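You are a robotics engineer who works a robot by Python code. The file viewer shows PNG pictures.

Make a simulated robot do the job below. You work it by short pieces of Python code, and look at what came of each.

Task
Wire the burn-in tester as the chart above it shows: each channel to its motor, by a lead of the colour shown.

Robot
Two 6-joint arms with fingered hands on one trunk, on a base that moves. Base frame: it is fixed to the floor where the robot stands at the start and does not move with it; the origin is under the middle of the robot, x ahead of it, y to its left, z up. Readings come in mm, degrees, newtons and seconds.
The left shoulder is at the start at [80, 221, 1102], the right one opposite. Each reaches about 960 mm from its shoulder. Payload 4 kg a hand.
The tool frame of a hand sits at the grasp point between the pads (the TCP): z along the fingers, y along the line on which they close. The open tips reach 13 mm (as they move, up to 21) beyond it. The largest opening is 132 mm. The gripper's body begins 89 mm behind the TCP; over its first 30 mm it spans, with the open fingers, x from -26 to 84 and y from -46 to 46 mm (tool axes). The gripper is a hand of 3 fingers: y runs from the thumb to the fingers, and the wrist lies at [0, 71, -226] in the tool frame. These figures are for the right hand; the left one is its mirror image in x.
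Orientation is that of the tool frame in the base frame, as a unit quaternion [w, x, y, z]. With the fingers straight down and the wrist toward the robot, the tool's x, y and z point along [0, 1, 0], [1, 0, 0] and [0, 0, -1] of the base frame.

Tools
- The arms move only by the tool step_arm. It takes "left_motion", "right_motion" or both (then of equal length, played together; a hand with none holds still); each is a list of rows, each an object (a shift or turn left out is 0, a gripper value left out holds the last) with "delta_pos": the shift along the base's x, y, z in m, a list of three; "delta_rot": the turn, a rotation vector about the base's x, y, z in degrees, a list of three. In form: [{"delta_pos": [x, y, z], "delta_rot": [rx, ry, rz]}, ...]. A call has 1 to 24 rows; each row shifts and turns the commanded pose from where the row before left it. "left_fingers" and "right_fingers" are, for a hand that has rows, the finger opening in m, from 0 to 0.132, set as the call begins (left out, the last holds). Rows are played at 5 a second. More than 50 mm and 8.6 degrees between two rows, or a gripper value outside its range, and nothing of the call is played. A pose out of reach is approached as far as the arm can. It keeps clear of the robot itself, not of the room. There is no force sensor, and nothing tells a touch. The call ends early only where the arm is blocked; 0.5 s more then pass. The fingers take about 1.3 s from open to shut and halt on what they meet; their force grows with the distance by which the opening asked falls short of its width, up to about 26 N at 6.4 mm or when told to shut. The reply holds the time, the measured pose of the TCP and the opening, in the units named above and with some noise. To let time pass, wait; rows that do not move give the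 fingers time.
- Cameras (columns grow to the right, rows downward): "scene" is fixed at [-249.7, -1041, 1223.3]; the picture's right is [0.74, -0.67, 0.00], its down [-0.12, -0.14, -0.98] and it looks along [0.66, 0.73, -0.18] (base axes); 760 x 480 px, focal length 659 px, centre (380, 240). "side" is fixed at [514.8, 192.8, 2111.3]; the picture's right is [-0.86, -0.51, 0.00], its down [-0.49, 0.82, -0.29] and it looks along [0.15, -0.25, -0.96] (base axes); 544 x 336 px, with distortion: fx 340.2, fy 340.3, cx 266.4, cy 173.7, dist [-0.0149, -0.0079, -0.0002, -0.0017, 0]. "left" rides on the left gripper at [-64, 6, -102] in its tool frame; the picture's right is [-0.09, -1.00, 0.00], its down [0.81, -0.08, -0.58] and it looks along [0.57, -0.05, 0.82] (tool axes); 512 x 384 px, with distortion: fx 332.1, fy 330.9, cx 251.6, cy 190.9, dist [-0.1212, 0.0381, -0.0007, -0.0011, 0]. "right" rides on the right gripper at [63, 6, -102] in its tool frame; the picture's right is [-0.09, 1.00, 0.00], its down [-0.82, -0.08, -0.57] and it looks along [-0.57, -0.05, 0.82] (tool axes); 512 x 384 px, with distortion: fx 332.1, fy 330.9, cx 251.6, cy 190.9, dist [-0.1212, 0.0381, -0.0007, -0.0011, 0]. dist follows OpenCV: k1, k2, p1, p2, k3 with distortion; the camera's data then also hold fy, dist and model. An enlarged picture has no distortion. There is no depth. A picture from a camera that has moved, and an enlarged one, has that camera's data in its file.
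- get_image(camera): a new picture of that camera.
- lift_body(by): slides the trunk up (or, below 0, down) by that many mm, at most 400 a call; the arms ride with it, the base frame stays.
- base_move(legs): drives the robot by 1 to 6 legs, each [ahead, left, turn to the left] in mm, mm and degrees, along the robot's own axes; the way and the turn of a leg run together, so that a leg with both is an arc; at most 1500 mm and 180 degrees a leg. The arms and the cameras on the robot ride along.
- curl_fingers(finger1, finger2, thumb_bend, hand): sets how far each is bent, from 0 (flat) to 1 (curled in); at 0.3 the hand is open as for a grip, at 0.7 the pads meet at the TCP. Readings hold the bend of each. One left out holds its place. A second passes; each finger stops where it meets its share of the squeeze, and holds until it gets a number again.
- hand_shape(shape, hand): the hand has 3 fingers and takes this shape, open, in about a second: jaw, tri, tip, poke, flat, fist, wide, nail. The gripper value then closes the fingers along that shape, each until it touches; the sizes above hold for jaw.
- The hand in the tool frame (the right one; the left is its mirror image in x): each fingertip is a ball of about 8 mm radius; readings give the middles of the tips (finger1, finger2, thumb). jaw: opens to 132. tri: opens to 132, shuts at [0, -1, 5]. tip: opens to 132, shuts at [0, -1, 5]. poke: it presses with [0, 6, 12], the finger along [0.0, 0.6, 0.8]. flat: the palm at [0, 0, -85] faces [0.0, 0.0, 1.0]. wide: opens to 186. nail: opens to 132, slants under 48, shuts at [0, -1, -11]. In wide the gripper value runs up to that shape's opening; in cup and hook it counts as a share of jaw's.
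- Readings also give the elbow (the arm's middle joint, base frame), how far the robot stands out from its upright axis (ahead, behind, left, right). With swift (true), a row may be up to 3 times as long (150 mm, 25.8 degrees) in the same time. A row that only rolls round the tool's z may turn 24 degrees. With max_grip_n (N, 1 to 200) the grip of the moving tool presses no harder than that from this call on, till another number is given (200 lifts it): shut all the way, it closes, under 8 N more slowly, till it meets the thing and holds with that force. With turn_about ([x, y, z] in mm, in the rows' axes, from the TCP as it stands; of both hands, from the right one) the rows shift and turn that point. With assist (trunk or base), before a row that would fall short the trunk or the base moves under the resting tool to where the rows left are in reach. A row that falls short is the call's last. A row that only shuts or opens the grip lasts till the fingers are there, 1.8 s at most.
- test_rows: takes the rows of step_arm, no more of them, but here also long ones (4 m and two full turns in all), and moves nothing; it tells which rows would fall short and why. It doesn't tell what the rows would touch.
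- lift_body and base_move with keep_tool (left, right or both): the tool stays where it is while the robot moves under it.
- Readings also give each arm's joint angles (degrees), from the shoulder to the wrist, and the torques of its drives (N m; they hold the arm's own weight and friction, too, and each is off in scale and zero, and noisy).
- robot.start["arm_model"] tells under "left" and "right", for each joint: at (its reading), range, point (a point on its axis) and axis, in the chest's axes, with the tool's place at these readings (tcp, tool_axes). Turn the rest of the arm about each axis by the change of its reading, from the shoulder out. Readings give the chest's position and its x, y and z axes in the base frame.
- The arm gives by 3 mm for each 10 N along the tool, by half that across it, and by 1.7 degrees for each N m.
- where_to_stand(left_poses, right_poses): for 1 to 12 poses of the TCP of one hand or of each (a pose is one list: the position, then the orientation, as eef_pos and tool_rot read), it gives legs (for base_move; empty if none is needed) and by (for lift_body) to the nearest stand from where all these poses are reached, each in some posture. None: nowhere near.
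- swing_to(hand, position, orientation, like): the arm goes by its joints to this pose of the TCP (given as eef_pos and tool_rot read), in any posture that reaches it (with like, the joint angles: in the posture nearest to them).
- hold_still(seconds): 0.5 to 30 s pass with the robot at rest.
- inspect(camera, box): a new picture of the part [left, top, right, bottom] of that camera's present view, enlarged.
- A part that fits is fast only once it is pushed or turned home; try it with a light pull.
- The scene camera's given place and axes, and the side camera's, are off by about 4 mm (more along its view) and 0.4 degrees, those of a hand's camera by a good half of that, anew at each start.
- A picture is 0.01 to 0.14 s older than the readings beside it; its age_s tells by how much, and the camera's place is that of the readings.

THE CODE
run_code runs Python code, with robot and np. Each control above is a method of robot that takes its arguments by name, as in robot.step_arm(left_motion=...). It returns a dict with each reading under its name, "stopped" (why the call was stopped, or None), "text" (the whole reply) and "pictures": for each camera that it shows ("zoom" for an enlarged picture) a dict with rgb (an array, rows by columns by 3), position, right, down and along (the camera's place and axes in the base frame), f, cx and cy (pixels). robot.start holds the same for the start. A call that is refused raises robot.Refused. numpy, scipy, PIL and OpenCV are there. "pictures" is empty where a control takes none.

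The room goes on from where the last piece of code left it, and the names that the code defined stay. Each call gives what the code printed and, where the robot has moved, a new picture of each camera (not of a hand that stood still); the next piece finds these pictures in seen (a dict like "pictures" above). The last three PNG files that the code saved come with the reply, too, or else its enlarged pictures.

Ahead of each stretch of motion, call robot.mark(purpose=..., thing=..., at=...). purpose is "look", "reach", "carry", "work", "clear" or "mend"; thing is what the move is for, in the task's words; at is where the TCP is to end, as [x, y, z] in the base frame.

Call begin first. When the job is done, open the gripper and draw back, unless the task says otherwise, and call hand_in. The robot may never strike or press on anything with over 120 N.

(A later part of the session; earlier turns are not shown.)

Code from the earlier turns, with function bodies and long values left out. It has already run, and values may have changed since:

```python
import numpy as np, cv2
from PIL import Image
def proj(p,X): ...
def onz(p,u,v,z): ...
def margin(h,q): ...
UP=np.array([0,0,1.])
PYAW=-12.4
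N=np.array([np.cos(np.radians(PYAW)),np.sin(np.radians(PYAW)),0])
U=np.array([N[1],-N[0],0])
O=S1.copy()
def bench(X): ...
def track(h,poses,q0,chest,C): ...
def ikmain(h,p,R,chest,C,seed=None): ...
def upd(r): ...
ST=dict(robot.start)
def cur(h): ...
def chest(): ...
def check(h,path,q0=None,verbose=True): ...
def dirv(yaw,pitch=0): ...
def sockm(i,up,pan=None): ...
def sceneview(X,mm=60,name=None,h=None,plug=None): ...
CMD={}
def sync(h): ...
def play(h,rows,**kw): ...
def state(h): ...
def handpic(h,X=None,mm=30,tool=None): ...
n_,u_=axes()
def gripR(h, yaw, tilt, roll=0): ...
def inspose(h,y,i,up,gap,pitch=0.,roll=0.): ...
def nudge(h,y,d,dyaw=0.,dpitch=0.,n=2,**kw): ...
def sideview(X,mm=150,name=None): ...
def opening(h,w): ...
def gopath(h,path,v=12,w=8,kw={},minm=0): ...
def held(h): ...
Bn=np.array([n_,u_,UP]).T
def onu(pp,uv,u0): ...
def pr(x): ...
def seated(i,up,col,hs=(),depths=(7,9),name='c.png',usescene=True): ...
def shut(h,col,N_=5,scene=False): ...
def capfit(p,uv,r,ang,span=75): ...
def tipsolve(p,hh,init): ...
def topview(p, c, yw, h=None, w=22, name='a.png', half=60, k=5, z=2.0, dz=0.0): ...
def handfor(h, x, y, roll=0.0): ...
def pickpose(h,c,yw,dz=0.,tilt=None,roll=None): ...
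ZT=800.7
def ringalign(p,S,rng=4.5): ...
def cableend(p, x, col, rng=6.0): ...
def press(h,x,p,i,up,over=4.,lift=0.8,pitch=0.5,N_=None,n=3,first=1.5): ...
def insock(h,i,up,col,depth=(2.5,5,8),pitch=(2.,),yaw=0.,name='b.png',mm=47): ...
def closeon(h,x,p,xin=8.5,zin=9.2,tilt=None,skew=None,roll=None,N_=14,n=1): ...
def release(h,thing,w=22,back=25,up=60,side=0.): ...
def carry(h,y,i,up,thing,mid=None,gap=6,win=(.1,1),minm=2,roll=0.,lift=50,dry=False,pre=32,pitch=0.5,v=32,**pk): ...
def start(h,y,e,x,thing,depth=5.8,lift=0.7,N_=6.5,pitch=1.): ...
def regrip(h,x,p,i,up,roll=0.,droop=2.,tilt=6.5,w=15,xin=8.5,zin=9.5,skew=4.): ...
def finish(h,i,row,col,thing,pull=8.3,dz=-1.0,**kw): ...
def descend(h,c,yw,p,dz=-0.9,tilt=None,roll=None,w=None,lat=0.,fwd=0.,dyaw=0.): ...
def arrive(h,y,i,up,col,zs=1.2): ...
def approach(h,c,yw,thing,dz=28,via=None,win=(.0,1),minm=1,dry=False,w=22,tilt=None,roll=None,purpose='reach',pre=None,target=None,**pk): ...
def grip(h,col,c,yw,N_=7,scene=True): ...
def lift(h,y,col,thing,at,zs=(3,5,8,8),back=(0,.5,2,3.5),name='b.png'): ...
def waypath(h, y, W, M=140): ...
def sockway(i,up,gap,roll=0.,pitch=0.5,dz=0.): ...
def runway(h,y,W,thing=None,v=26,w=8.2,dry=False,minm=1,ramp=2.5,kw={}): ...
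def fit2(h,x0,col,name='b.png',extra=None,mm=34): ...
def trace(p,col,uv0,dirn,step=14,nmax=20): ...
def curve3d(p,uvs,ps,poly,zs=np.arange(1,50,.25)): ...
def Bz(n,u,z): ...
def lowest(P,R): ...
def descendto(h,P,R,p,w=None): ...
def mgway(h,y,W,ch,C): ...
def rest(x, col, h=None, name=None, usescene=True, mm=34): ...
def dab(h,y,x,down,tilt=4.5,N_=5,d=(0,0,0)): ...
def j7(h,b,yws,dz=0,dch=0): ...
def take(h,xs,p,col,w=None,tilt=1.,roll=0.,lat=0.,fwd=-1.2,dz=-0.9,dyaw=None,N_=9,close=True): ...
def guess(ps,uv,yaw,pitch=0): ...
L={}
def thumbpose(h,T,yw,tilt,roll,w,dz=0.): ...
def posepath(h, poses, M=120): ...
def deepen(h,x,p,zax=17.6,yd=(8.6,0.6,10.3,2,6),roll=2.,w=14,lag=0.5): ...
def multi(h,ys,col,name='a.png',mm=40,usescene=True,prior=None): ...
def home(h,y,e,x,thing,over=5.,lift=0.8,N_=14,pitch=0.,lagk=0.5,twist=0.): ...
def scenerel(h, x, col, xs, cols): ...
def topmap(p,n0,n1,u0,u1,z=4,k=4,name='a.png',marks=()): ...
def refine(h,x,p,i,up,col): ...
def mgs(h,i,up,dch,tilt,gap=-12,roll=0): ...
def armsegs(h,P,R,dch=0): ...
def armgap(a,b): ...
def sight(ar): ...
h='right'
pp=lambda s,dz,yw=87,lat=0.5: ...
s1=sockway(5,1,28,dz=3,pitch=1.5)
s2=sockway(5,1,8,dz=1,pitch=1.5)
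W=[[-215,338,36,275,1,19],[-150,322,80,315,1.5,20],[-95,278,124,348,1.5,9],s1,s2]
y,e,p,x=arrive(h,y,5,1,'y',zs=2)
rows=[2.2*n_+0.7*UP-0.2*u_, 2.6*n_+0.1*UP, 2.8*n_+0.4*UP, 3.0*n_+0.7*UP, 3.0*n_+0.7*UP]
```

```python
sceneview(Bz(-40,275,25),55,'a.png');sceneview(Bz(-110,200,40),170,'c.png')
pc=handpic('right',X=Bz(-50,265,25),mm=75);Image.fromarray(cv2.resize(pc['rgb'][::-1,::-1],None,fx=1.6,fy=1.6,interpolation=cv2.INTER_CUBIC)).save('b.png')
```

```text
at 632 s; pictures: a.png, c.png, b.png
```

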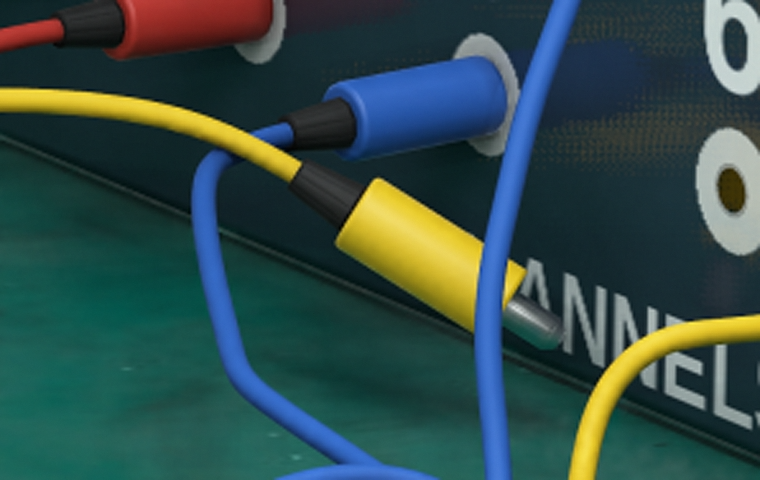

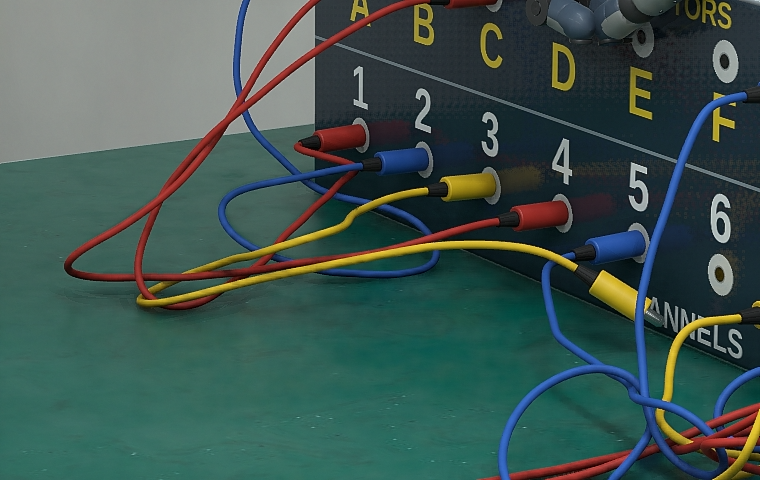

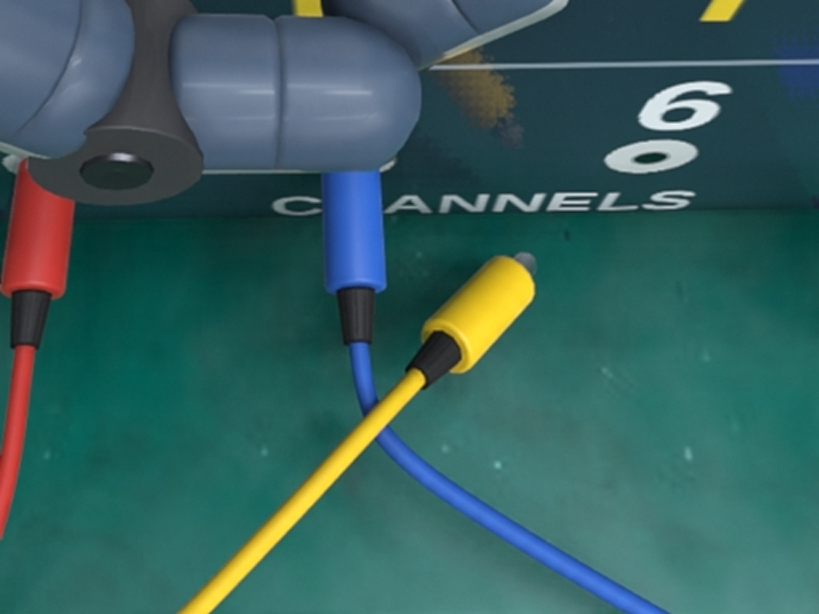

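```python
def colmask(rgb,col):
    r,g,b=[rgb[...,i].astype(float) for i in range(3)]
    return {'y':(r>b*2.2)&(g>b*1.9)&(r>g*0.95)&(r>60),'r':(r>g*1.9)&(r>b*1.9)&(r>50),'b':(b>g*1.35)&(b>r*1.8)&(b>70)}[col]
def cordpts(p1,p2,col,uvs,z0=0,z1=140):
    # points of a cord seen at uvs in p1; depth from the cord's colour in p2
    from scipy.ndimage import distance_transform_edt as edt,map_coordinates as mc
    d1=edt(colmask(p1['rgb'],col));d2=edt(colmask(p2['rgb'],col));out=[]
    for (u,v) in uvs:
        w=d1[int(v)-6:int(v)+7,int(u)-6:int(u)+7];yy,xx=np.nonzero(w>=w.max()-.6);u,v=int(u)-6+xx.mean()+.5,int(v)-6+yy.mean()+.5
        zs=np.arange(z0,z1,.25);X=np.array([onz(p1,u,v,ZT+z) for z in zs]);q=proj(p2,X);s=mc(d2,[q[:,1]-.5,q[:,0]-.5],order=1)
        runs=np.split(np.nonzero(s>0.5)[0],np.nonzero(np.diff(np.nonzero(s>0.5)[0])>1)[0]+1)
        out.append([(bench(X[r].mean(0))-UP*(ZT-O[2])).round(1).tolist() for r in runs if len(r)])
    return out
pc=handpic('right',X=Bz(-75,235,35),mm=70);ps=sceneview(Bz(-80,225,35),80)
Image.fromarray(pc['rgb']).save('a.png');Image.fromarray(ps['rgb']).save('b.png')
m=colmask(pc['rgb'],'y');uvs=[]
for v in range(20,300,25):
    xs_=np.nonzero(m[v])[0]
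    if len(xs_):
        for r in np.split(xs_,np.nonzero(np.diff(xs_)>1)[0]+1):
            if 4<len(r)<30 and 8<r.mean()<500: uvs.append((r.mean(),v))
for uv,o in zip(uvs,cordpts(pc,ps,'y',uvs,0,70)): print(np.round(uv),o)
```

```text
[265.  20.] [[-73.2, 231.7, 43.1], [-73.1, 234.1, 67.6]]
[241.  45.] [[-67.4, 238.0, 43.6], [-68.0, 239.7, 68.5]]
[217.  70.] [[-61.0, 244.8, 43.8]]
[194.  95.] [[-54.7, 251.3, 43.0]]
[170. 120.] [[-47.0, 259.1, 40.0]]
[150. 145.] [[-40.8, 265.3, 36.6]]
at 634 s; pictures: a.png, b.png
```

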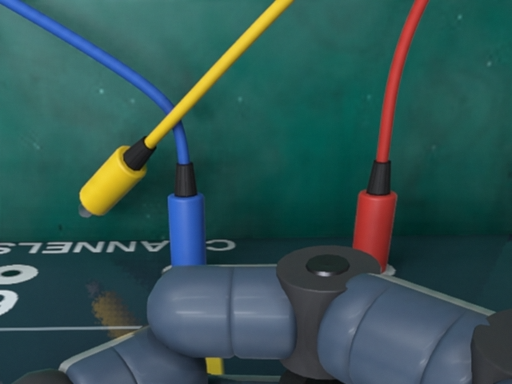

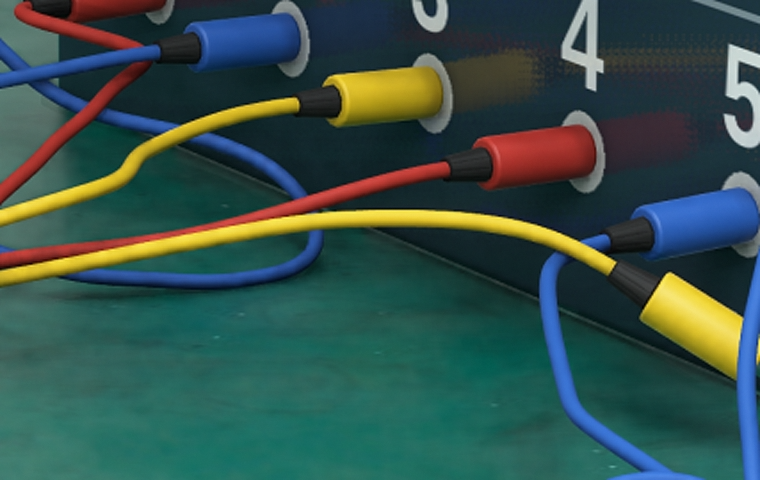

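```python
def vpose(h,X,yw,tilt,roll,zv=21.):
    R=gripR(h,PYAW+yw,tilt,roll);return X-R@np.array([0,-.5,-zv]),R
Xc=Bz(-70.5,234.5,43.4)
robot.mark(purpose='mend',thing='yellow lead of channel 3 (its plug fell)',at=vpose(h,Xc,-47,0,14)[0].round().tolist())
sync(h);P0,R0=CMD[h]
path=posepath(h,[(P0-22*n_-3*UP,gripR(h,PYAW-2,0,2)),vpose(h,Xc+Bn@np.array([0,8,75]),-30,0,10),vpose(h,Xc+UP*34,-47,0,14)])
gopath(h,path,v=22,kw=opening(h,17))
pc=handpic('right',X=Xc,mm=60);im=pc['rgb'].copy();cv2.drawMarker(im,tuple(int(v) for v in proj(pc,Xc)),(255,255,255),cv2.MARKER_CROSS,14,1);Image.fromarray(im).save('a.png');sceneview(Xc+10*UP,70,'b.png');
```

```text
margins [ 81.6  88.   46.4 128.9   5.1 102.5] |J6|min 99.0 elbow z 1196.0 hand low 79 panel 1 q end [ -23.2   29.2   49.2   -8.8 -102.9  -20. ]
t 636.9 tcp [-65.8 230.6  58.2] meas-cmd [ 0.6 -0.1  1.1] [ 0.  -0.  -0.4] w 17.4 tips [[12.0, 16.6, -9.9], [-12.5, 16.2, -10.0], [-0.7, -17.8, -11.7]] tq [ 0.8 16.8  7.6  0.1 -0.4 -0.1]
at 637 s; pictures: scene, right, side, a.png, b.png
```

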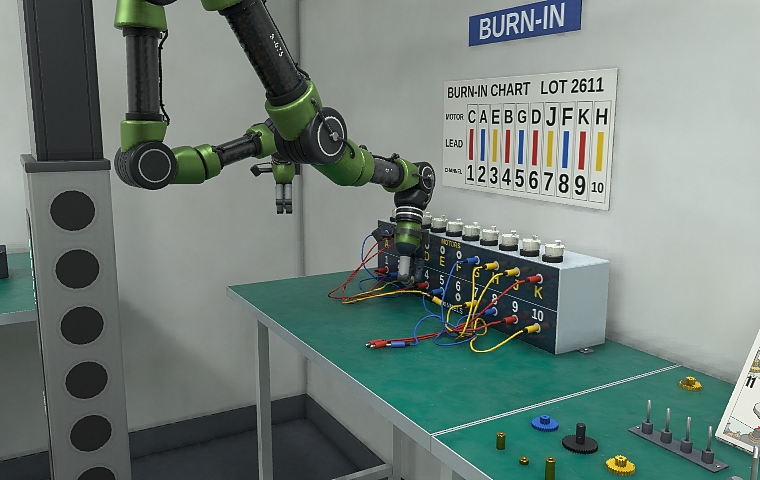

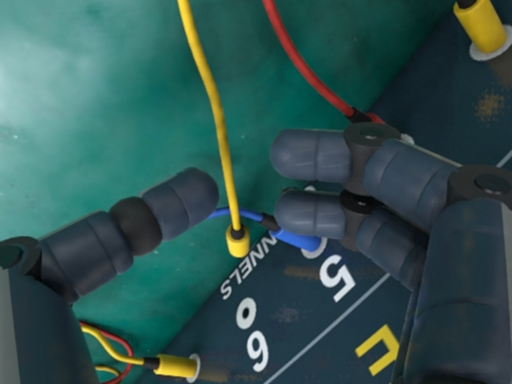

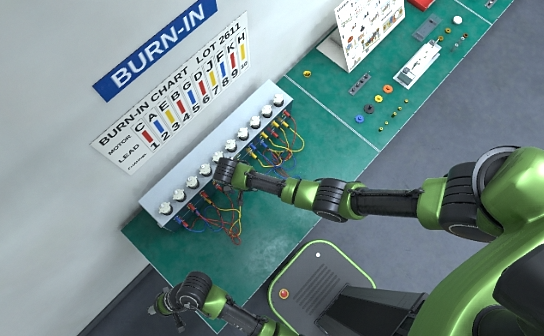

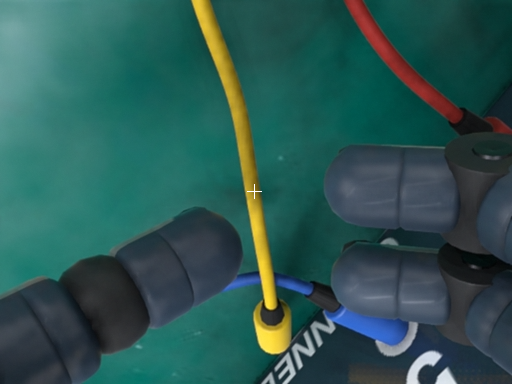

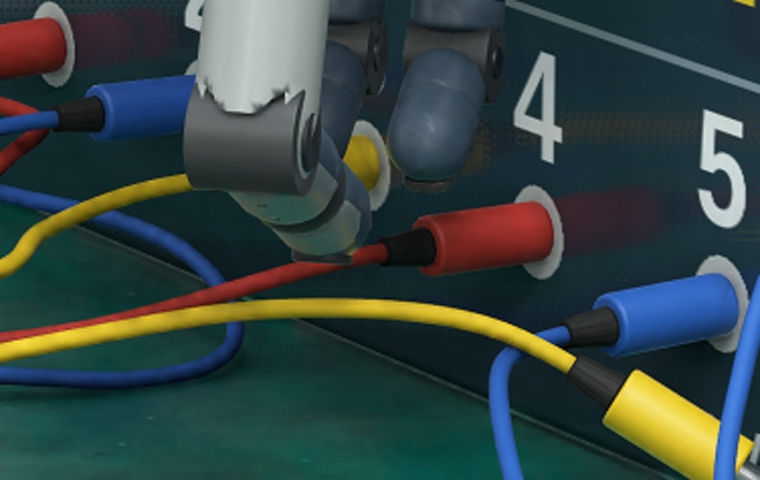

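```python
P1,R1=vpose(h,Xc-1.0*UP,-47,0,14)
gopath(h,posepath(h,[(P1-R1[:,2]*14,R1),(P1,R1)]),v=11)
play(h,[{'delta_pos':[0,0,0]}],max_grip_n=4,**opening(h,0.8));state(h)
pc=handpic('right',tool=[0,0,-18],mm=50);Image.fromarray(pc['rgb']).save('a.png');sceneview(Xc+0*UP,70,'b.png');
```

```text
margins [ 83.8  90.7  33.8 155.2  12.7 152. ] |J6|min 94.0 elbow z 1200.0 hand low 44 panel 18 q end [-23.2  33.3  35.8  -8.6 -93.8 -18.6]
t 638.4 tcp [-67.2 229.4  22.3] meas-cmd [-0.8 -1.3  0.2] [ 0.  -0.  -0.3] w 17.4 tips [[12.0, 16.6, -9.9], [-12.5, 16.2, -10.0], [-0.7, -17.8, -11.7]] tq [ 1.1 18.1  7.   0.  -0.4 -0. ]
t 639.8 tcp [-67.3 229.4  22.2] meas-cmd [-0.9 -1.3  0.1] [ 0.  -0.  -0.3] w 0.0 tips [[12.3, 2.5, -11.8], [-10.9, 5.1, -10.2], [0.8, -5.3, -13.6]] tq [ 1.1 17.3  7.2  0.1 -0.4 -0.1]
at 640 s; pictures: scene, right, side, a.png, b.png
```

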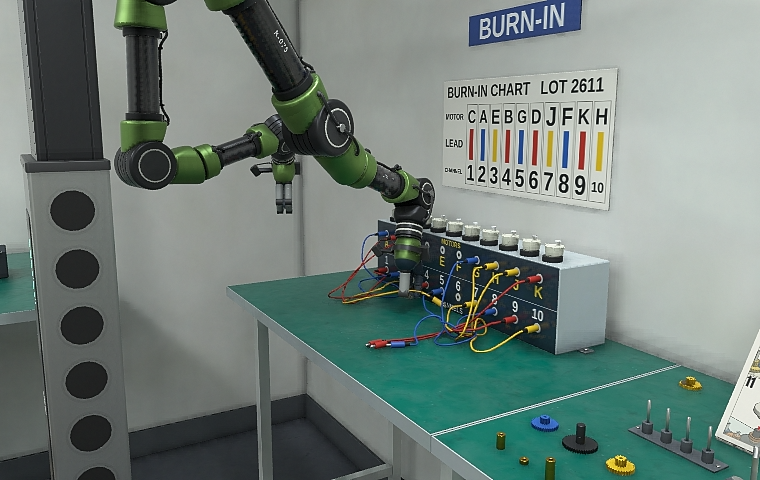

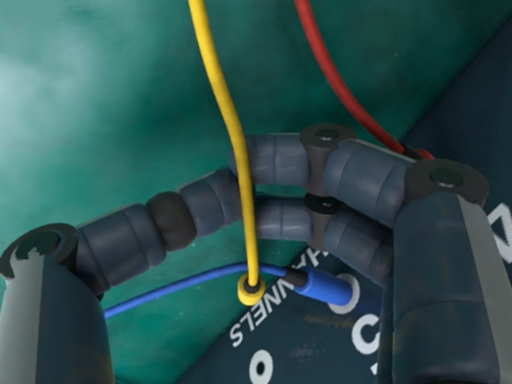

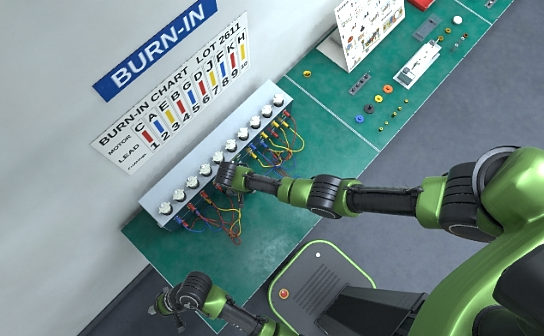

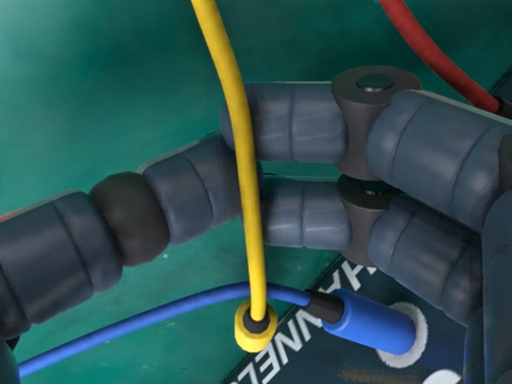

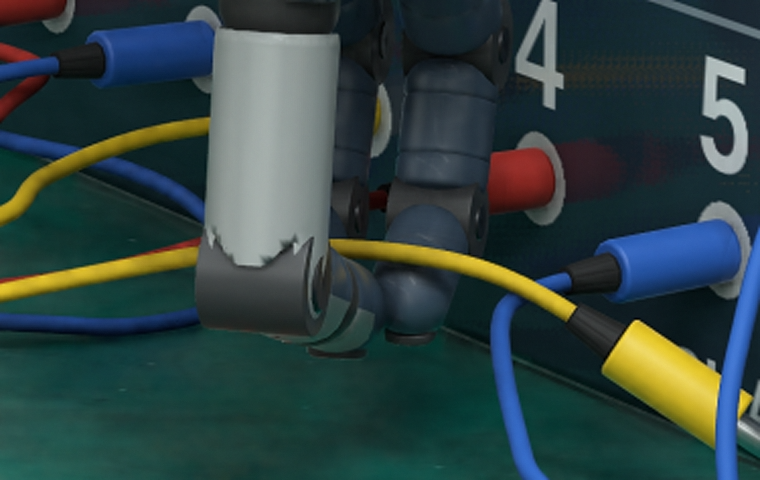

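```python
poses=[vpose(h,Bz(-78,232,72),-48,0,15),vpose(h,Bz(-112,238,100),-58,0,22),vpose(h,Bz(-185,268,90),-85,0,26),vpose(h,Bz(-250,268,72),-112,0,22)]
path=posepath(h,poses);check(h,path)
gopath(h,path,v=18,w=6,minm=1)
pc=handpic('right',tool=[-20,0,-8],mm=75);Image.fromarray(pc['rgb']).save('a.png');sceneview(Bz(-240,250,45),130,'b.png');
```

```text
margins [ 77.   60.3  45.9 149.7   7.  118.9] |J6|min 94.0 elbow z 1131.0 hand low 44 panel 18 q end [ -30.    -5.7   95.    14.3 -100.3   53.1]
margins [ 77.   60.3  45.9 149.7   7.  118.9] |J6|min 94.0 elbow z 1131.0 hand low 44 panel 18 q end [ -30.    -5.7   95.    14.3 -100.3   53.1]
t 643.3 tcp [-241.9  270.8   53.8] meas-cmd [ 0.4 -0.4  1.1] [-0.1 -0.1 -0.2] w 0.0 tips [[12.3, 2.5, -11.8], [-11.8, 4.0, -10.7], [0.8, -5.3, -13.6]] tq [ 1.4  5.9  8.6  0.3 -0.2  0. ]
at 643 s; pictures: scene, right, side, a.png, b.png
```

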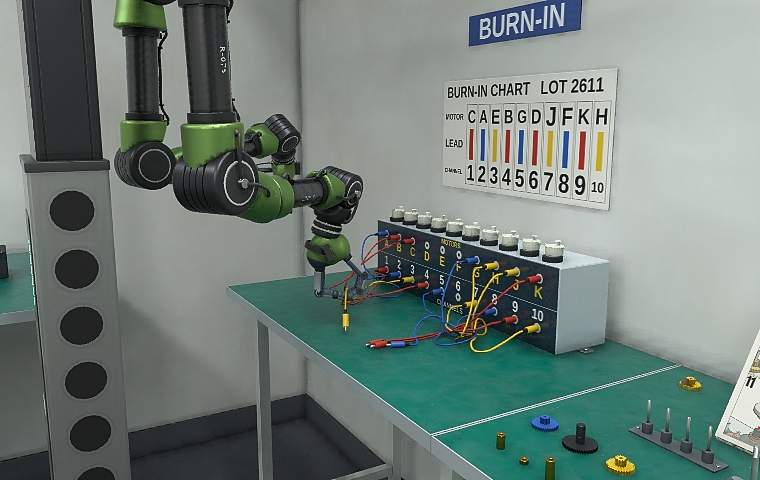

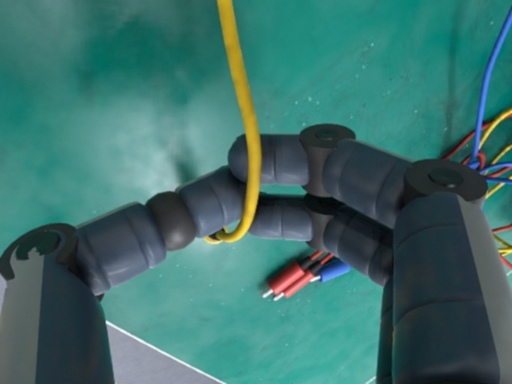

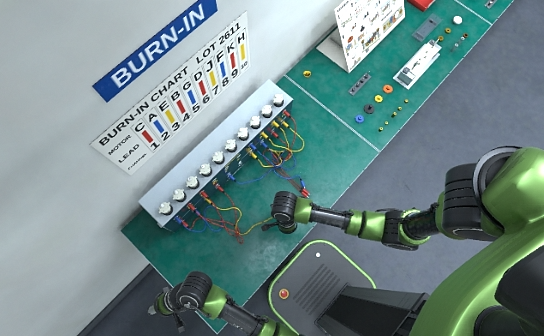

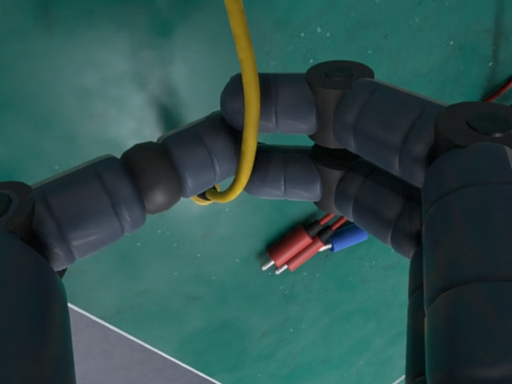

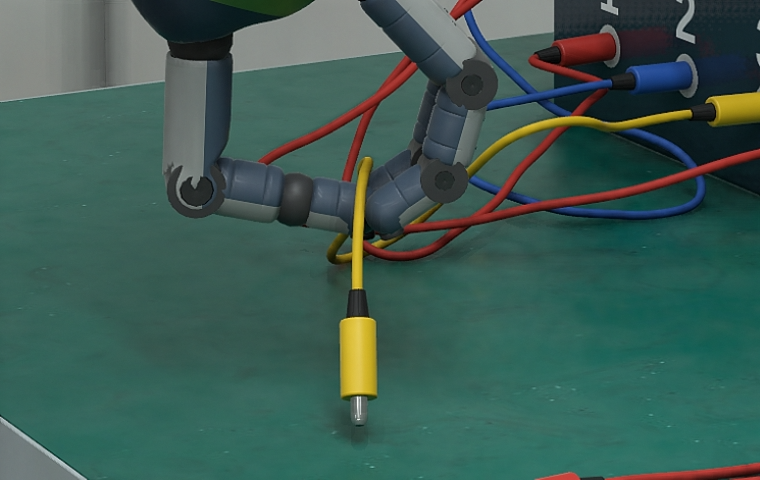

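```python
poses=[vpose(h,Bz(-251,268,63),-112,0,21),vpose(h,Bz(-246,252,47),-114,0,17),vpose(h,Bz(-238,233,24),-115,0,12)]
gopath(h,posepath(h,poses),v=10,w=5,minm=1)
sceneview(Bz(-255,270,15),90,'a.png')
play(h,[{'delta_pos':[0,0,0]}],max_grip_n=7,**opening(h,20));state(h)
pc=handpic('right',tool=[-30,0,-8],mm=75);Image.fromarray(pc['rgb']).save('c.png');sceneview(Bz(-255,270,15),90,'b.png');
```

```text
margins [ 77.7  60.9  53.7 141.6  15.  118.4] |J6|min 97.0 elbow z 1131.0 hand low 28 panel 184 q end [-28.7   4.   75.9  22.4 -97.   53. ]
t 646.0 tcp [-233.1  233.4    3.8] meas-cmd [ 0.5 -1.6  0.2] [-0.3  0.   0. ] w 0.0 tips [[12.3, 2.5, -11.8], [-11.8, 4.0, -10.7], [0.8, -5.3, -13.6]] tq [ 0.8  9.   7.1  0.5 -0.2 -0. ]
t 647.4 tcp [-233.3  233.3    3.5] meas-cmd [ 0.3 -1.7 -0.1] [-0.3  0.   0. ] w 20.0 tips [[12.5, 17.1, -10.9], [-11.7, 18.4, -11.2], [-0.7, -18.9, -11.4]] tq [ 1.1  9.4  7.5  0.4 -0.3 -0. ]
at 648 s; pictures: scene, right, side, a.png, c.png, b.png
```

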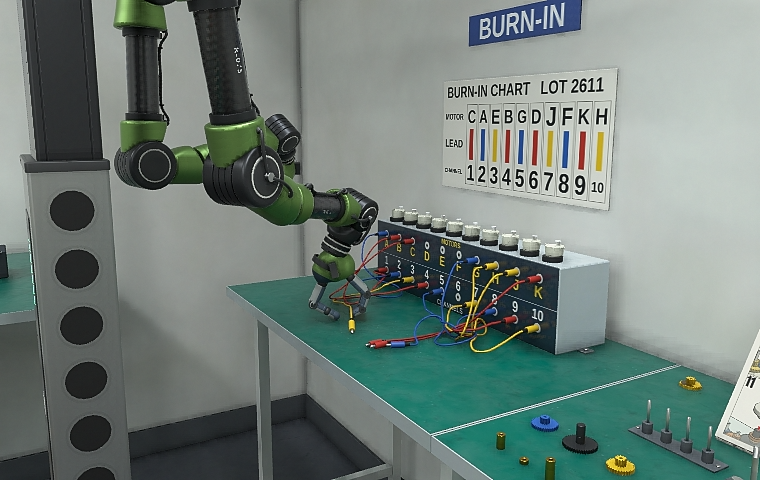

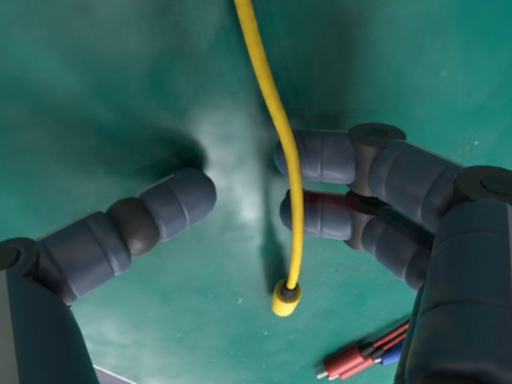

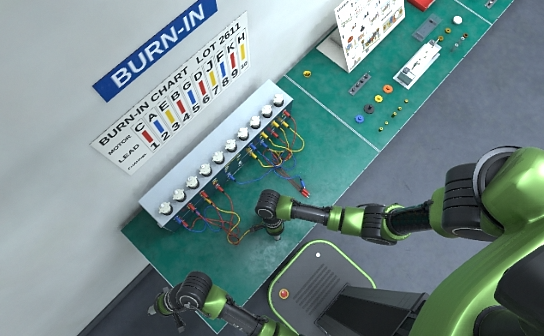

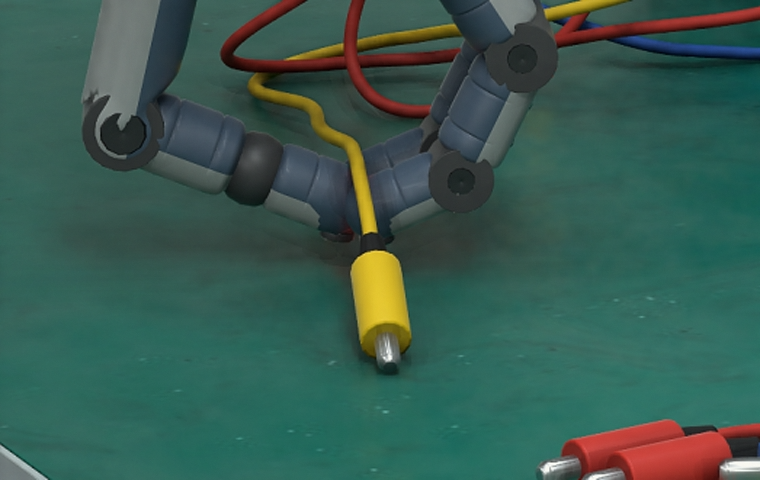

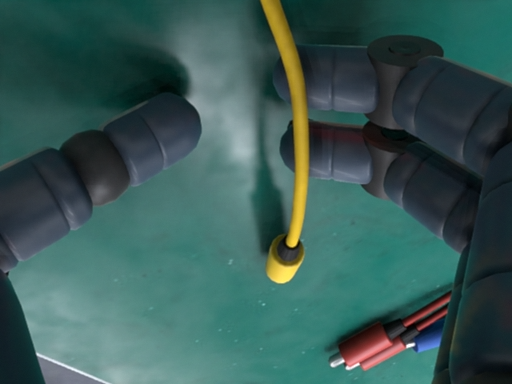

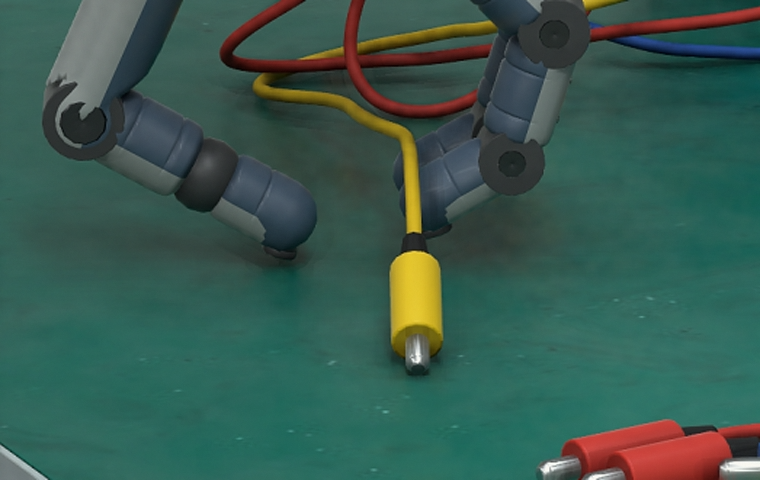

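```python
P0,R0=CMD[h];lf=np.cross(UP,dirv(PYAW-115))
play(h,[{'delta_pos':list(v/1000)} for v in (5*lf-0.5*UP,6*lf,3*lf+1*UP,-1*lf+10*UP,-2*lf+14*UP)],**opening(h,26));state(h)
pc=handpic('right',tool=[-25,-10,15],mm=75);Image.fromarray(pc['rgb']).save('c.png');ps=sceneview(Bz(-255,270,15),90,'b.png')
```

```text
t 651.9 tcp [-224.5  240.5   28.2] meas-cmd [-0.9  0.8  0.1] [-0.4 -0.  -0.1] w 26.3 tips [[12.4, 21.1, -11.4], [-12.3, 20.6, -10.6], [0.3, -22.2, -11.7]] tq [ 1.   9.4  8.1  0.4 -0.5 -0. ]
at 652 s; pictures: scene, right, side, c.png, b.png
```

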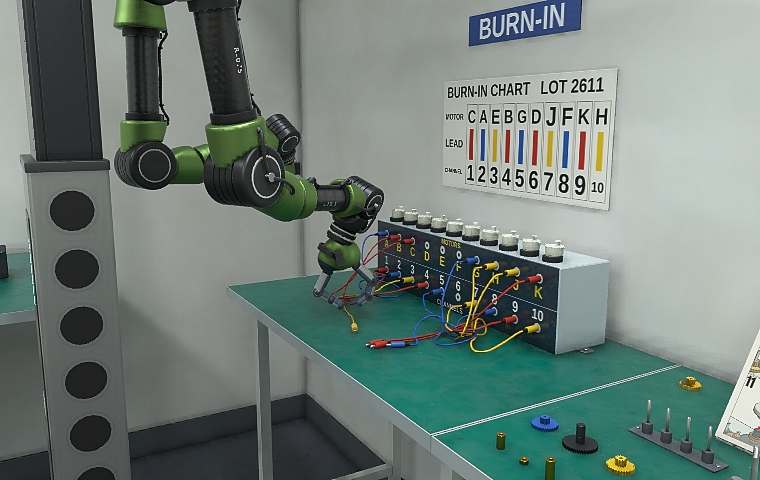

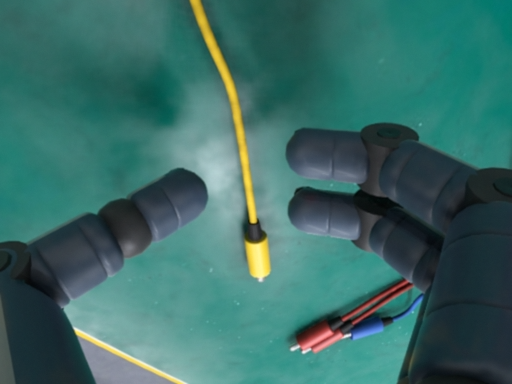

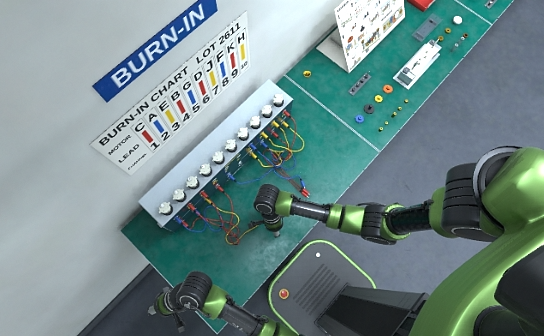

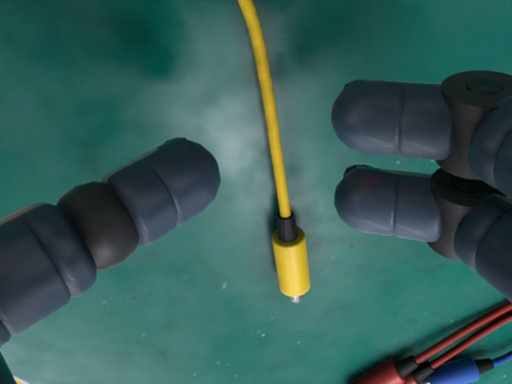

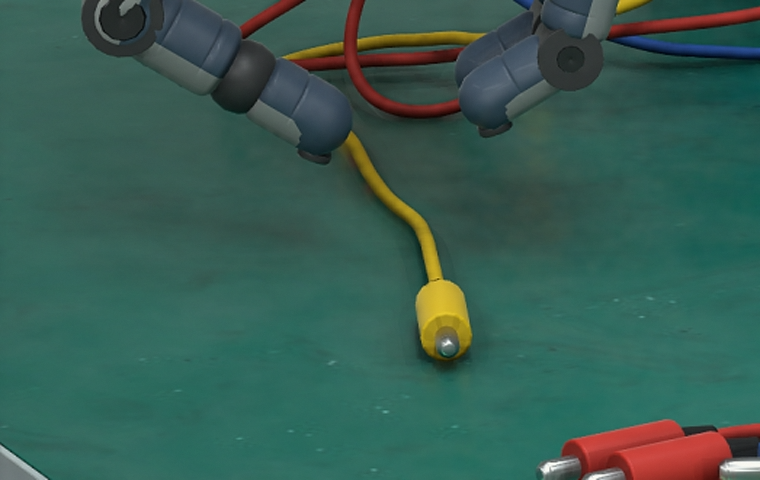

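```python
xy1,_=rest(np.r_[Bz(-253,297,6),PYAW-115,0],'y',h,'a.png')
print({k:v for k,v in ST.items() if 'stand' in k or 'out' in k or 'base' in k})
ch,C=chest();print(bench(ch),np.degrees(np.arctan2(C[1,0],C[0,0]))-PYAW)
def mg2(hh,P,R,chx):
    q=ikmain(hh,P,R,chx,C);return None if q is None else (int(margin(hh,q)),int(q[2]),int(q[4]),int(q[5]))
for du in (110,140,170,200):
    for dch in (-45,0,40):
        chx=ch+U*du+UP*dch
        S={nm:mg2('left',*inspose('left',np.array([8,0,9.,4,-3]),i,up,-12,0,0),chx) for nm,i,up in (('6',6,0),('D',4,1),('E',5,1),('F',6,1))}
        K={nm:mg2('left',*pickpose('left',Bz(*b,6),PYAW+yw,dz,1,1),chx) for nm,b,yw,dz in (('r5',(-257,408),174,0),('b5',(-226,437),150,0),('t90',(-190,330),90,30),('y',(-253,297),-117,0))}
        print(du,dch,S,K,'rE',mg2('right',*inspose('right',np.array([8,0,9.,-4,-3]),5,1,-12,0,0),chx))
```

```text
[-248.9  298.3   10.3] yaw -106.4 pitch -22.7 0.12 0.81 [[59, 0, 10]] [0.12, 0.18, 0.18, 0.48, 0.8]
[-251.1  303.3    6.8] yaw -121.5 pitch 3.8 0.09 0.84 [[49, 31, 0]] [0.31, 0.37, 0.14, 0.27, 0.33]
{'stands out': [498.0, 290.0, 456.0, 317.0], "left joints allow a turn about the tool's z of": [30.0, -60.0], "right joints allow a turn about the tool's z of": [110.0, -40.0]}
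[-636.5  211.1  709.5] -0.10894351589326412
110 -45 {'6': None, 'D': (13, 69, -101, -82), 'E': (11, 63, -103, -76), 'F': (11, 53, -103, -69)} {'r5': (47, 81, -67, 112), 'b5': (35, 66, -79, 90), 't90': (-4, 65, -119, 33), 'y': (-1, 98, -46, -173)} rE (15, 30, -99, -58)
110 0 {'6': None, 'D': (19, 61, -95, -77), 'E': (18, 53, -96, -71), 'F': (18, 42, -96, -63)} {'r5': (53, 71, -61, 107), 'b5': (42, 53, -72, 84), 't90': (4, 54, -110, 30), 'y': (-1, 88, -39, -173)} rE None
110 40 {'6': None, 'D': (25, 51, -89, -72), 'E': (25, 42, -89, -65), 'F': (20, 22, -85, -55)} {'r5': (58, 60, -55, 101), 'b5': (35, 37, -64, 76), 't90': (13, 39, -101, 27), 'y': (0, 79, -32, -172)} rE None
140 -45 {'6': (27, 29, -86, -59), 'D': (15, 71, -99, -85), 'E': (12, 66, -102, -79), 'F': (11, 58, -103, -73)} {'r5': (44, 84, -70, 109), 'b5': (32, 70, -82, 89), 't90': (-6, 69, -121, 30), 'y': (-7, 99, -46, 179)} rE None
140 0 {'6': None, 'D': (21, 63, -93, -80), 'E': (18, 57, -96, -74), 'F': (18, 48, -96, -67)} {'r5': (50, 74, -64, 104), 'b5': (39, 58, -75, 83), 't90': (1, 58, -113, 27), 'y': (-6, 90, -38, 178)} rE None
140 40 {'6': None, 'D': (26, 54, -88, -75), 'E': (25, 47, -89, -69), 'F': (25, 35, -89, -61)} {'r5': (56, 64, -58, 98), 'b5': (42, 44, -68, 76), 't90': (10, 45, -104, 24), 'y': (-6, 81, -32, 178)} rE None
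170 -45 {'6': (27, 38, -87, -63), 'D': (16, 73, -98, -88), 'E': (13, 69, -101, -82), 'F': (11, 62, -103, -76)} {'r5': (42, 87, -72, 106), 'b5': (29, 73, -85, 87), 't90': (-8, 72, -123, 27), 'y': (0, 101, -46, 171)} rE None
170 0 {'6': None, 'D': (22, 65, -92, -83), 'E': (19, 60, -95, -77), 'F': (18, 53, -96, -70)} {'r5': (48, 77, -66, 101), 'b5': (36, 62, -78, 81), 't90': (0, 62, -115, 24), 'y': (2, 92, -39, 169)} rE None
170 40 {'6': None, 'D': (28, 56, -86, -78), 'E': (25, 51, -89, -72), 'F': (25, 42, -89, -65)} {'r5': (54, 67, -60, 95), 'b5': (42, 50, -72, 75), 't90': (8, 49, -106, 22), 'y': (3, 82, -32, 168)} rE None
200 -45 {'6': (26, 44, -88, -67), 'D': (18, 74, -96, -91), 'E': (15, 71, -99, -85), 'F': (12, 66, -102, -79)} {'r5': (39, 89, -75, 103), 'b5': (26, 77, -88, 84), 't90': (-9, 74, -124, 23), 'y': (9, 102, -47, 162)} rE None
200 0 {'6': (13, 15, -74, -56), 'D': (24, 66, -90, -86), 'E': (20, 63, -94, -80), 'F': (18, 57, -96, -74)} {'r5': (45, 79, -69, 98), 'b5': (33, 66, -81, 79), 't90': (-1, 64, -116, 21), 'y': (11, 93, -40, 160)} rE None
200 40 {'6': None, 'D': (29, 58, -85, -81), 'E': (26, 54, -88, -75), 'F': (25, 47, -89, -68)} {'r5': (51, 69, -63, 92), 'b5': (39, 54, -75, 74), 't90': (6, 53, -108, 19), 'y': (14, 84, -33, 157)} rE None
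at 652 s; pictures: a.png
```

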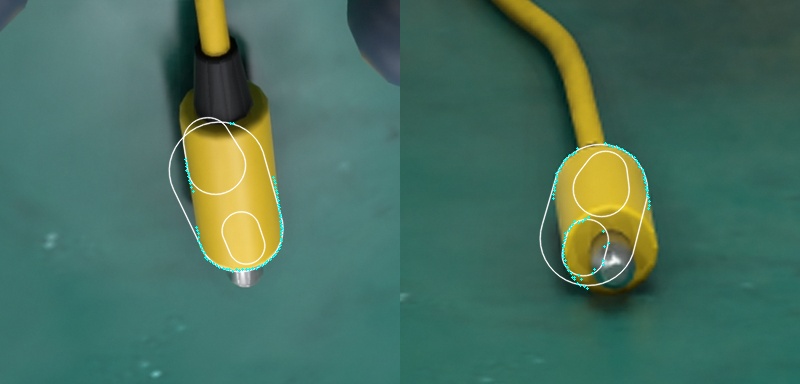

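```python
for g,yw in (((-249,292),-113),((-250,296),-112)):
    try: xy1,_=rest(np.r_[Bz(*g,6),PYAW+yw,0],'y',h,'a.png',usescene=False)
    except Exception as ex: print(ex)
ch,C=chest();du,dch=150,-45
def armsegs2(h,P,R,chx):
    q=ikmain(h,P,R,chx,C);Q,E=track(h,[(P,R)],q,chx,C);m=1 if h=='right' else -1
    W=P+R@np.array([0,71,-226.]);return [(E[0],W,50),(W,P+R@np.array([0,0,-110.]),45),(P+R@np.array([0,0,-110.]),P,55),(P+R@np.array([0,0,-110.]),P+R@np.array([70.*m,6,-104]),25)],q
chx=ch+U*du+UP*dch
TG={'6':sockm(6,0)-20*N,'D':sockm(4,1)-20*N,'F':sockm(6,1)-20*N,'r5':Bz(-257,408,6),'b5':Bz(-226,437,6),'y1':Bz(-250,295,6)}
LA=[armsegs2('left',*pickpose('left',Bz(*b,6),PYAW+yw),chx)[0] for b,yw in (((-257,408),174),((-226,437),150),((-20,315),0))]
for b,yw,dz,rl in (((-150,710),0,150,0),((-150,680),-30,170,15),((-200,700),-60,200,25),((-120,660),-20,170,10),((-300,720),-90,200,35)):
    R=gripR('right',PYAW+yw,0,rl);P=Bz(*b,dz);ar,q=armsegs2('right',P,R,chx);print(b,yw,int(margin('right',q)),[int(armgap(a,ar)) for a in LA],sight(ar))
```

```text
[-248.3  295.2    7.5] yaw -109.9 pitch -7.4 0.15 0.78 [[9, 10, 21]] [0.17, 0.3, 0.18, 0.73, 0.6]
[-247.5  298.6    6.2] yaw -114.0 pitch -1.3 0.09 0.92 [[133, 15, 49]] [0.1, 0.16, 0.16, 0.22, 0.43]
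Traceback (most recent call last):
  File "code402", line 6, in armsegs2
    q=ikmain(h,P,R,chx,C);Q,E=track(h,[(P,R)],q,chx,C);m=1 if h=='right' else -1
                              ~~~~~^^^^^^^^^^^^^^^^^^^
  File "code10", line 5, in track
    q2,ok=ik1(h,C.T@(p-chest),C.T@R,q,15)
          ~~~^^^^^^^^^^^^^^^^^^^^^^^^^^^^
  File "code7", line 27, in ik1
    pp,RR,P,A=fk(h,q,True)
              ~~^^^^^^^^^^
  File "code7", line 20, in fk
    Ri=rodr(m['ax'][i],np.radians(q[i]-m['at'][i]));ti=m['pt'][i]-Ri@m['pt'][i]
                                  ~^^^
IndexError: too many indices for array: array is 0-dimensional, but 1 were indexed
at 652 s; pictures: a.png
```

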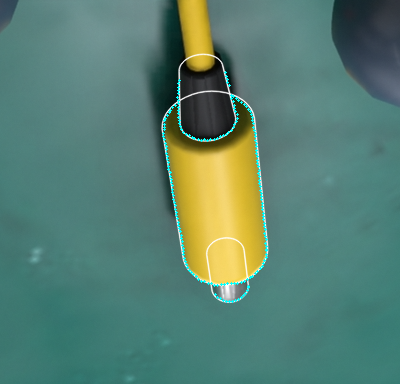

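```python
L['y1']=xy1
LA=[armsegs2('left',*pickpose('left',Bz(*b,6),PYAW+yw),chx)[0] for b,yw in (((-257,408),174),((-226,437),150))]+[armsegs2('left',*inspose('left',np.array([8,0,9.,4,-3]),6,0,0),chx)[0]]
for b,yw,dz,rl in (((-150,710),0,150,0),((-150,680),-30,170,15),((-200,700),-60,200,25),((-120,660),-20,170,10),((-300,720),-90,200,35)):
    R=gripR('right',PYAW+yw,0,rl);P=Bz(*b,dz)
    try: ar,q=armsegs2('right',P,R,chx);print(b,yw,int(margin('right',q)),[int(armgap(a,ar)) for a in LA],sight(ar))
    except Exception as ex: print(b,'no')
```

```text
(-150, 710) 0 14 [209, 163, 198] {'6': 72, 'D': 47, 'F': 49, 'r5': 156, 'b5': 164, 'y1': 122}
(-150, 680) -30 -4 [184, 139, 219] {'6': 58, 'D': 52, 'F': 43, 'r5': 153, 'b5': 161, 'y1': 120}
(-200, 700) -60 -14 [199, 164, 250] {'6': 37, 'D': 52, 'F': 20, 'r5': 158, 'b5': 140, 'y1': 124}
(-120, 660) -20 -1 [178, 123, 190] {'6': 72, 'D': 55, 'F': 60, 'r5': 159, 'b5': 172, 'y1': 128}
(-300, 720) -90 -7 [218, 194, 298] {'6': -27, 'D': -32, 'F': -47, 'r5': 90, 'b5': 68, 'y1': 103}
at 652 s; pictures: none, as the robot has not moved
```

```python
h='right'
approach(h,None,None,'right arm out of the way',dz=0,via=[Bz(-230,255,130),Bz(-190,430,200)],target=(Bz(-150,560,197),gripR(h,PYAW+0,0,0)),purpose='clear',w=20,win=(0.1,1))
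robot.mark(purpose='reach',thing='red lead for channel 6',at=L['r5'][:3].round().tolist())
upd(robot.base_move(legs=[[0,-150,0]]));print(bench(chest()[0]))
upd(robot.lift_body(by=-45));sync('left');sync('right');state('left');state('right');ch,C=chest();print(bench(ch),np.degrees(np.arctan2(C[1,0],C[0,0]))-PYAW,ch)
```

```text
margins [ 80.6  50.4  27.7 123.5  13.7  62.9] |J6|min 101.0 elbow z 1131.0 hand low 53 panel 139 q end [   7.7    6.4  103.9  -40.5 -100.7 -109.1]
t 656.2 tcp [-149.8  560.6  198.2] meas-cmd [0.2 0.6 1.2] [ 0.3  0.2 -0. ] w 20.7 tips [[11.3, 18.7, -10.5], [-12.6, 18.9, -11.3], [0.2, -19.3, -11.9]] tq [ 1.5 10.5  8.  -0.5  0.1 -0.1]
[-635.4  364.4  708.8]
t 659.2 tcp [-201.4  -30.2  139.6] meas-cmd [0. 0. 0.] [0. 0. 0.] w 21.1 tips [[-12.1, 18.9, -10.3], [11.9, 19.3, -11.0], [0.0, -20.0, -11.8]] tq [-1.4  3.8  5.3 -0.3  0.6  0. ]
t 659.2 tcp [-149.9  707.6  153.2] meas-cmd [0. 0. 0.] [0. 0. 0.] w 20.7 tips [[11.3, 18.7, -10.5], [-12.6, 18.9, -11.3], [0.2, -19.3, -11.9]] tq [ 1.6 10.9  8.1 -0.4  0.  -0. ]
[-635.7  362.6  664.6] -0.1089273522385863 [ 186.3  -32.8 1462.6]
at 659 s; pictures: scene, right, left, side
```

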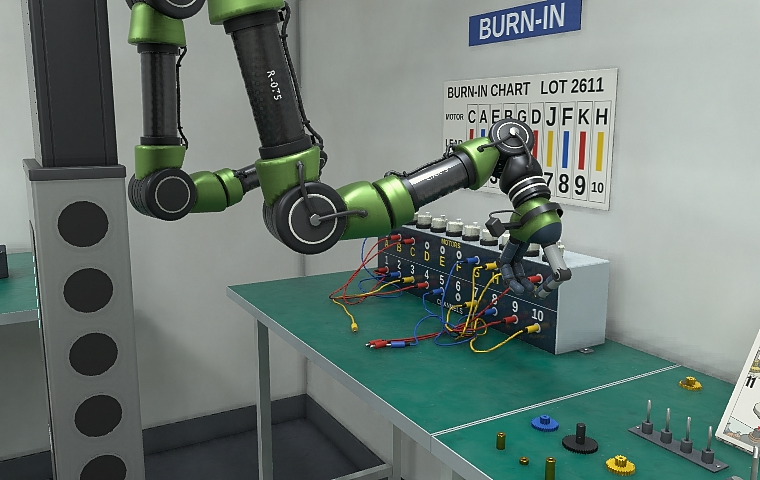

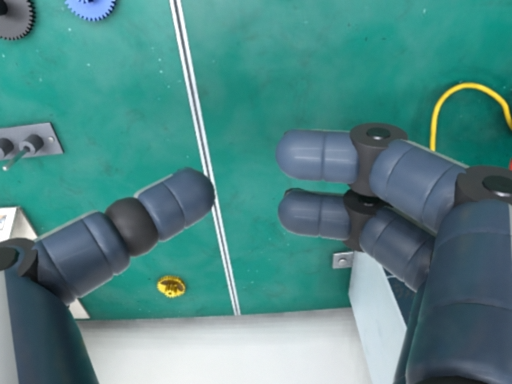

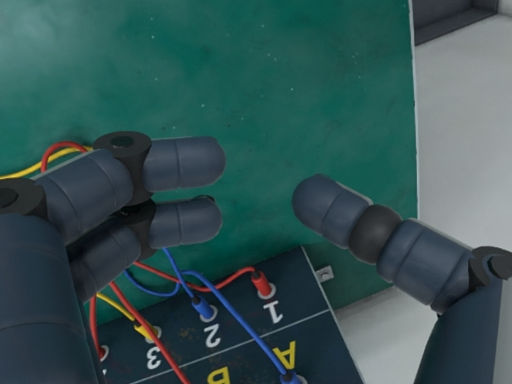

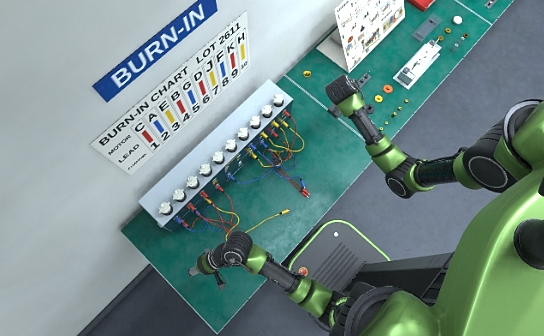

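```python
ps=sideview(Bz(-180,400,5),200,None);topmap(ps,-320,10,240,560,z=4,k=3,name='a.png')
ps=sideview(Bz(-235,420,5),60,None);topmap(ps,-290,-170,370,480,z=6,k=7,name='b.png')
xr5,_=rest(np.r_[Bz(-257,408,6),PYAW+176,0],'r',None,None);xr6,_=rest(np.r_[Bz(-253,421,6),PYAW+178,0],'r',None,None);xb5,_=rest(np.r_[Bz(-226,437,6),PYAW+153,0],'b',None,None)
sceneview(Bz(-235,420,6),55,'c.png');
print(mgs('left',6,0,0,4),mg2('left',*inspose('left',np.array([8,0,9.,4,-3]),6,0,-12,0,0),ch))
```

```text
[-259.7  407.5    6.1] yaw -176.1 pitch 0.4 0.04 0.99 [[79, 48, 9]] [0.31, 0.32, 0.14, 0.7, 0.32]
[-254.9  418.2    6. ] yaw -175.9 pitch -0.2 0.08 0.95 [[82, 50, 14]] [0.26, 0.3, 0.14, 0.63, 0.32]
[-226.6  434.5    6.1] yaw 155.9 pitch 0.3 0.06 0.98 [[96, 30, 30]] [0.33, 0.31, 0.15, 1.23, 0.48]
(27, 36) (27, 34, -87, -61)
at 659 s; pictures: a.png, b.png, c.png
```

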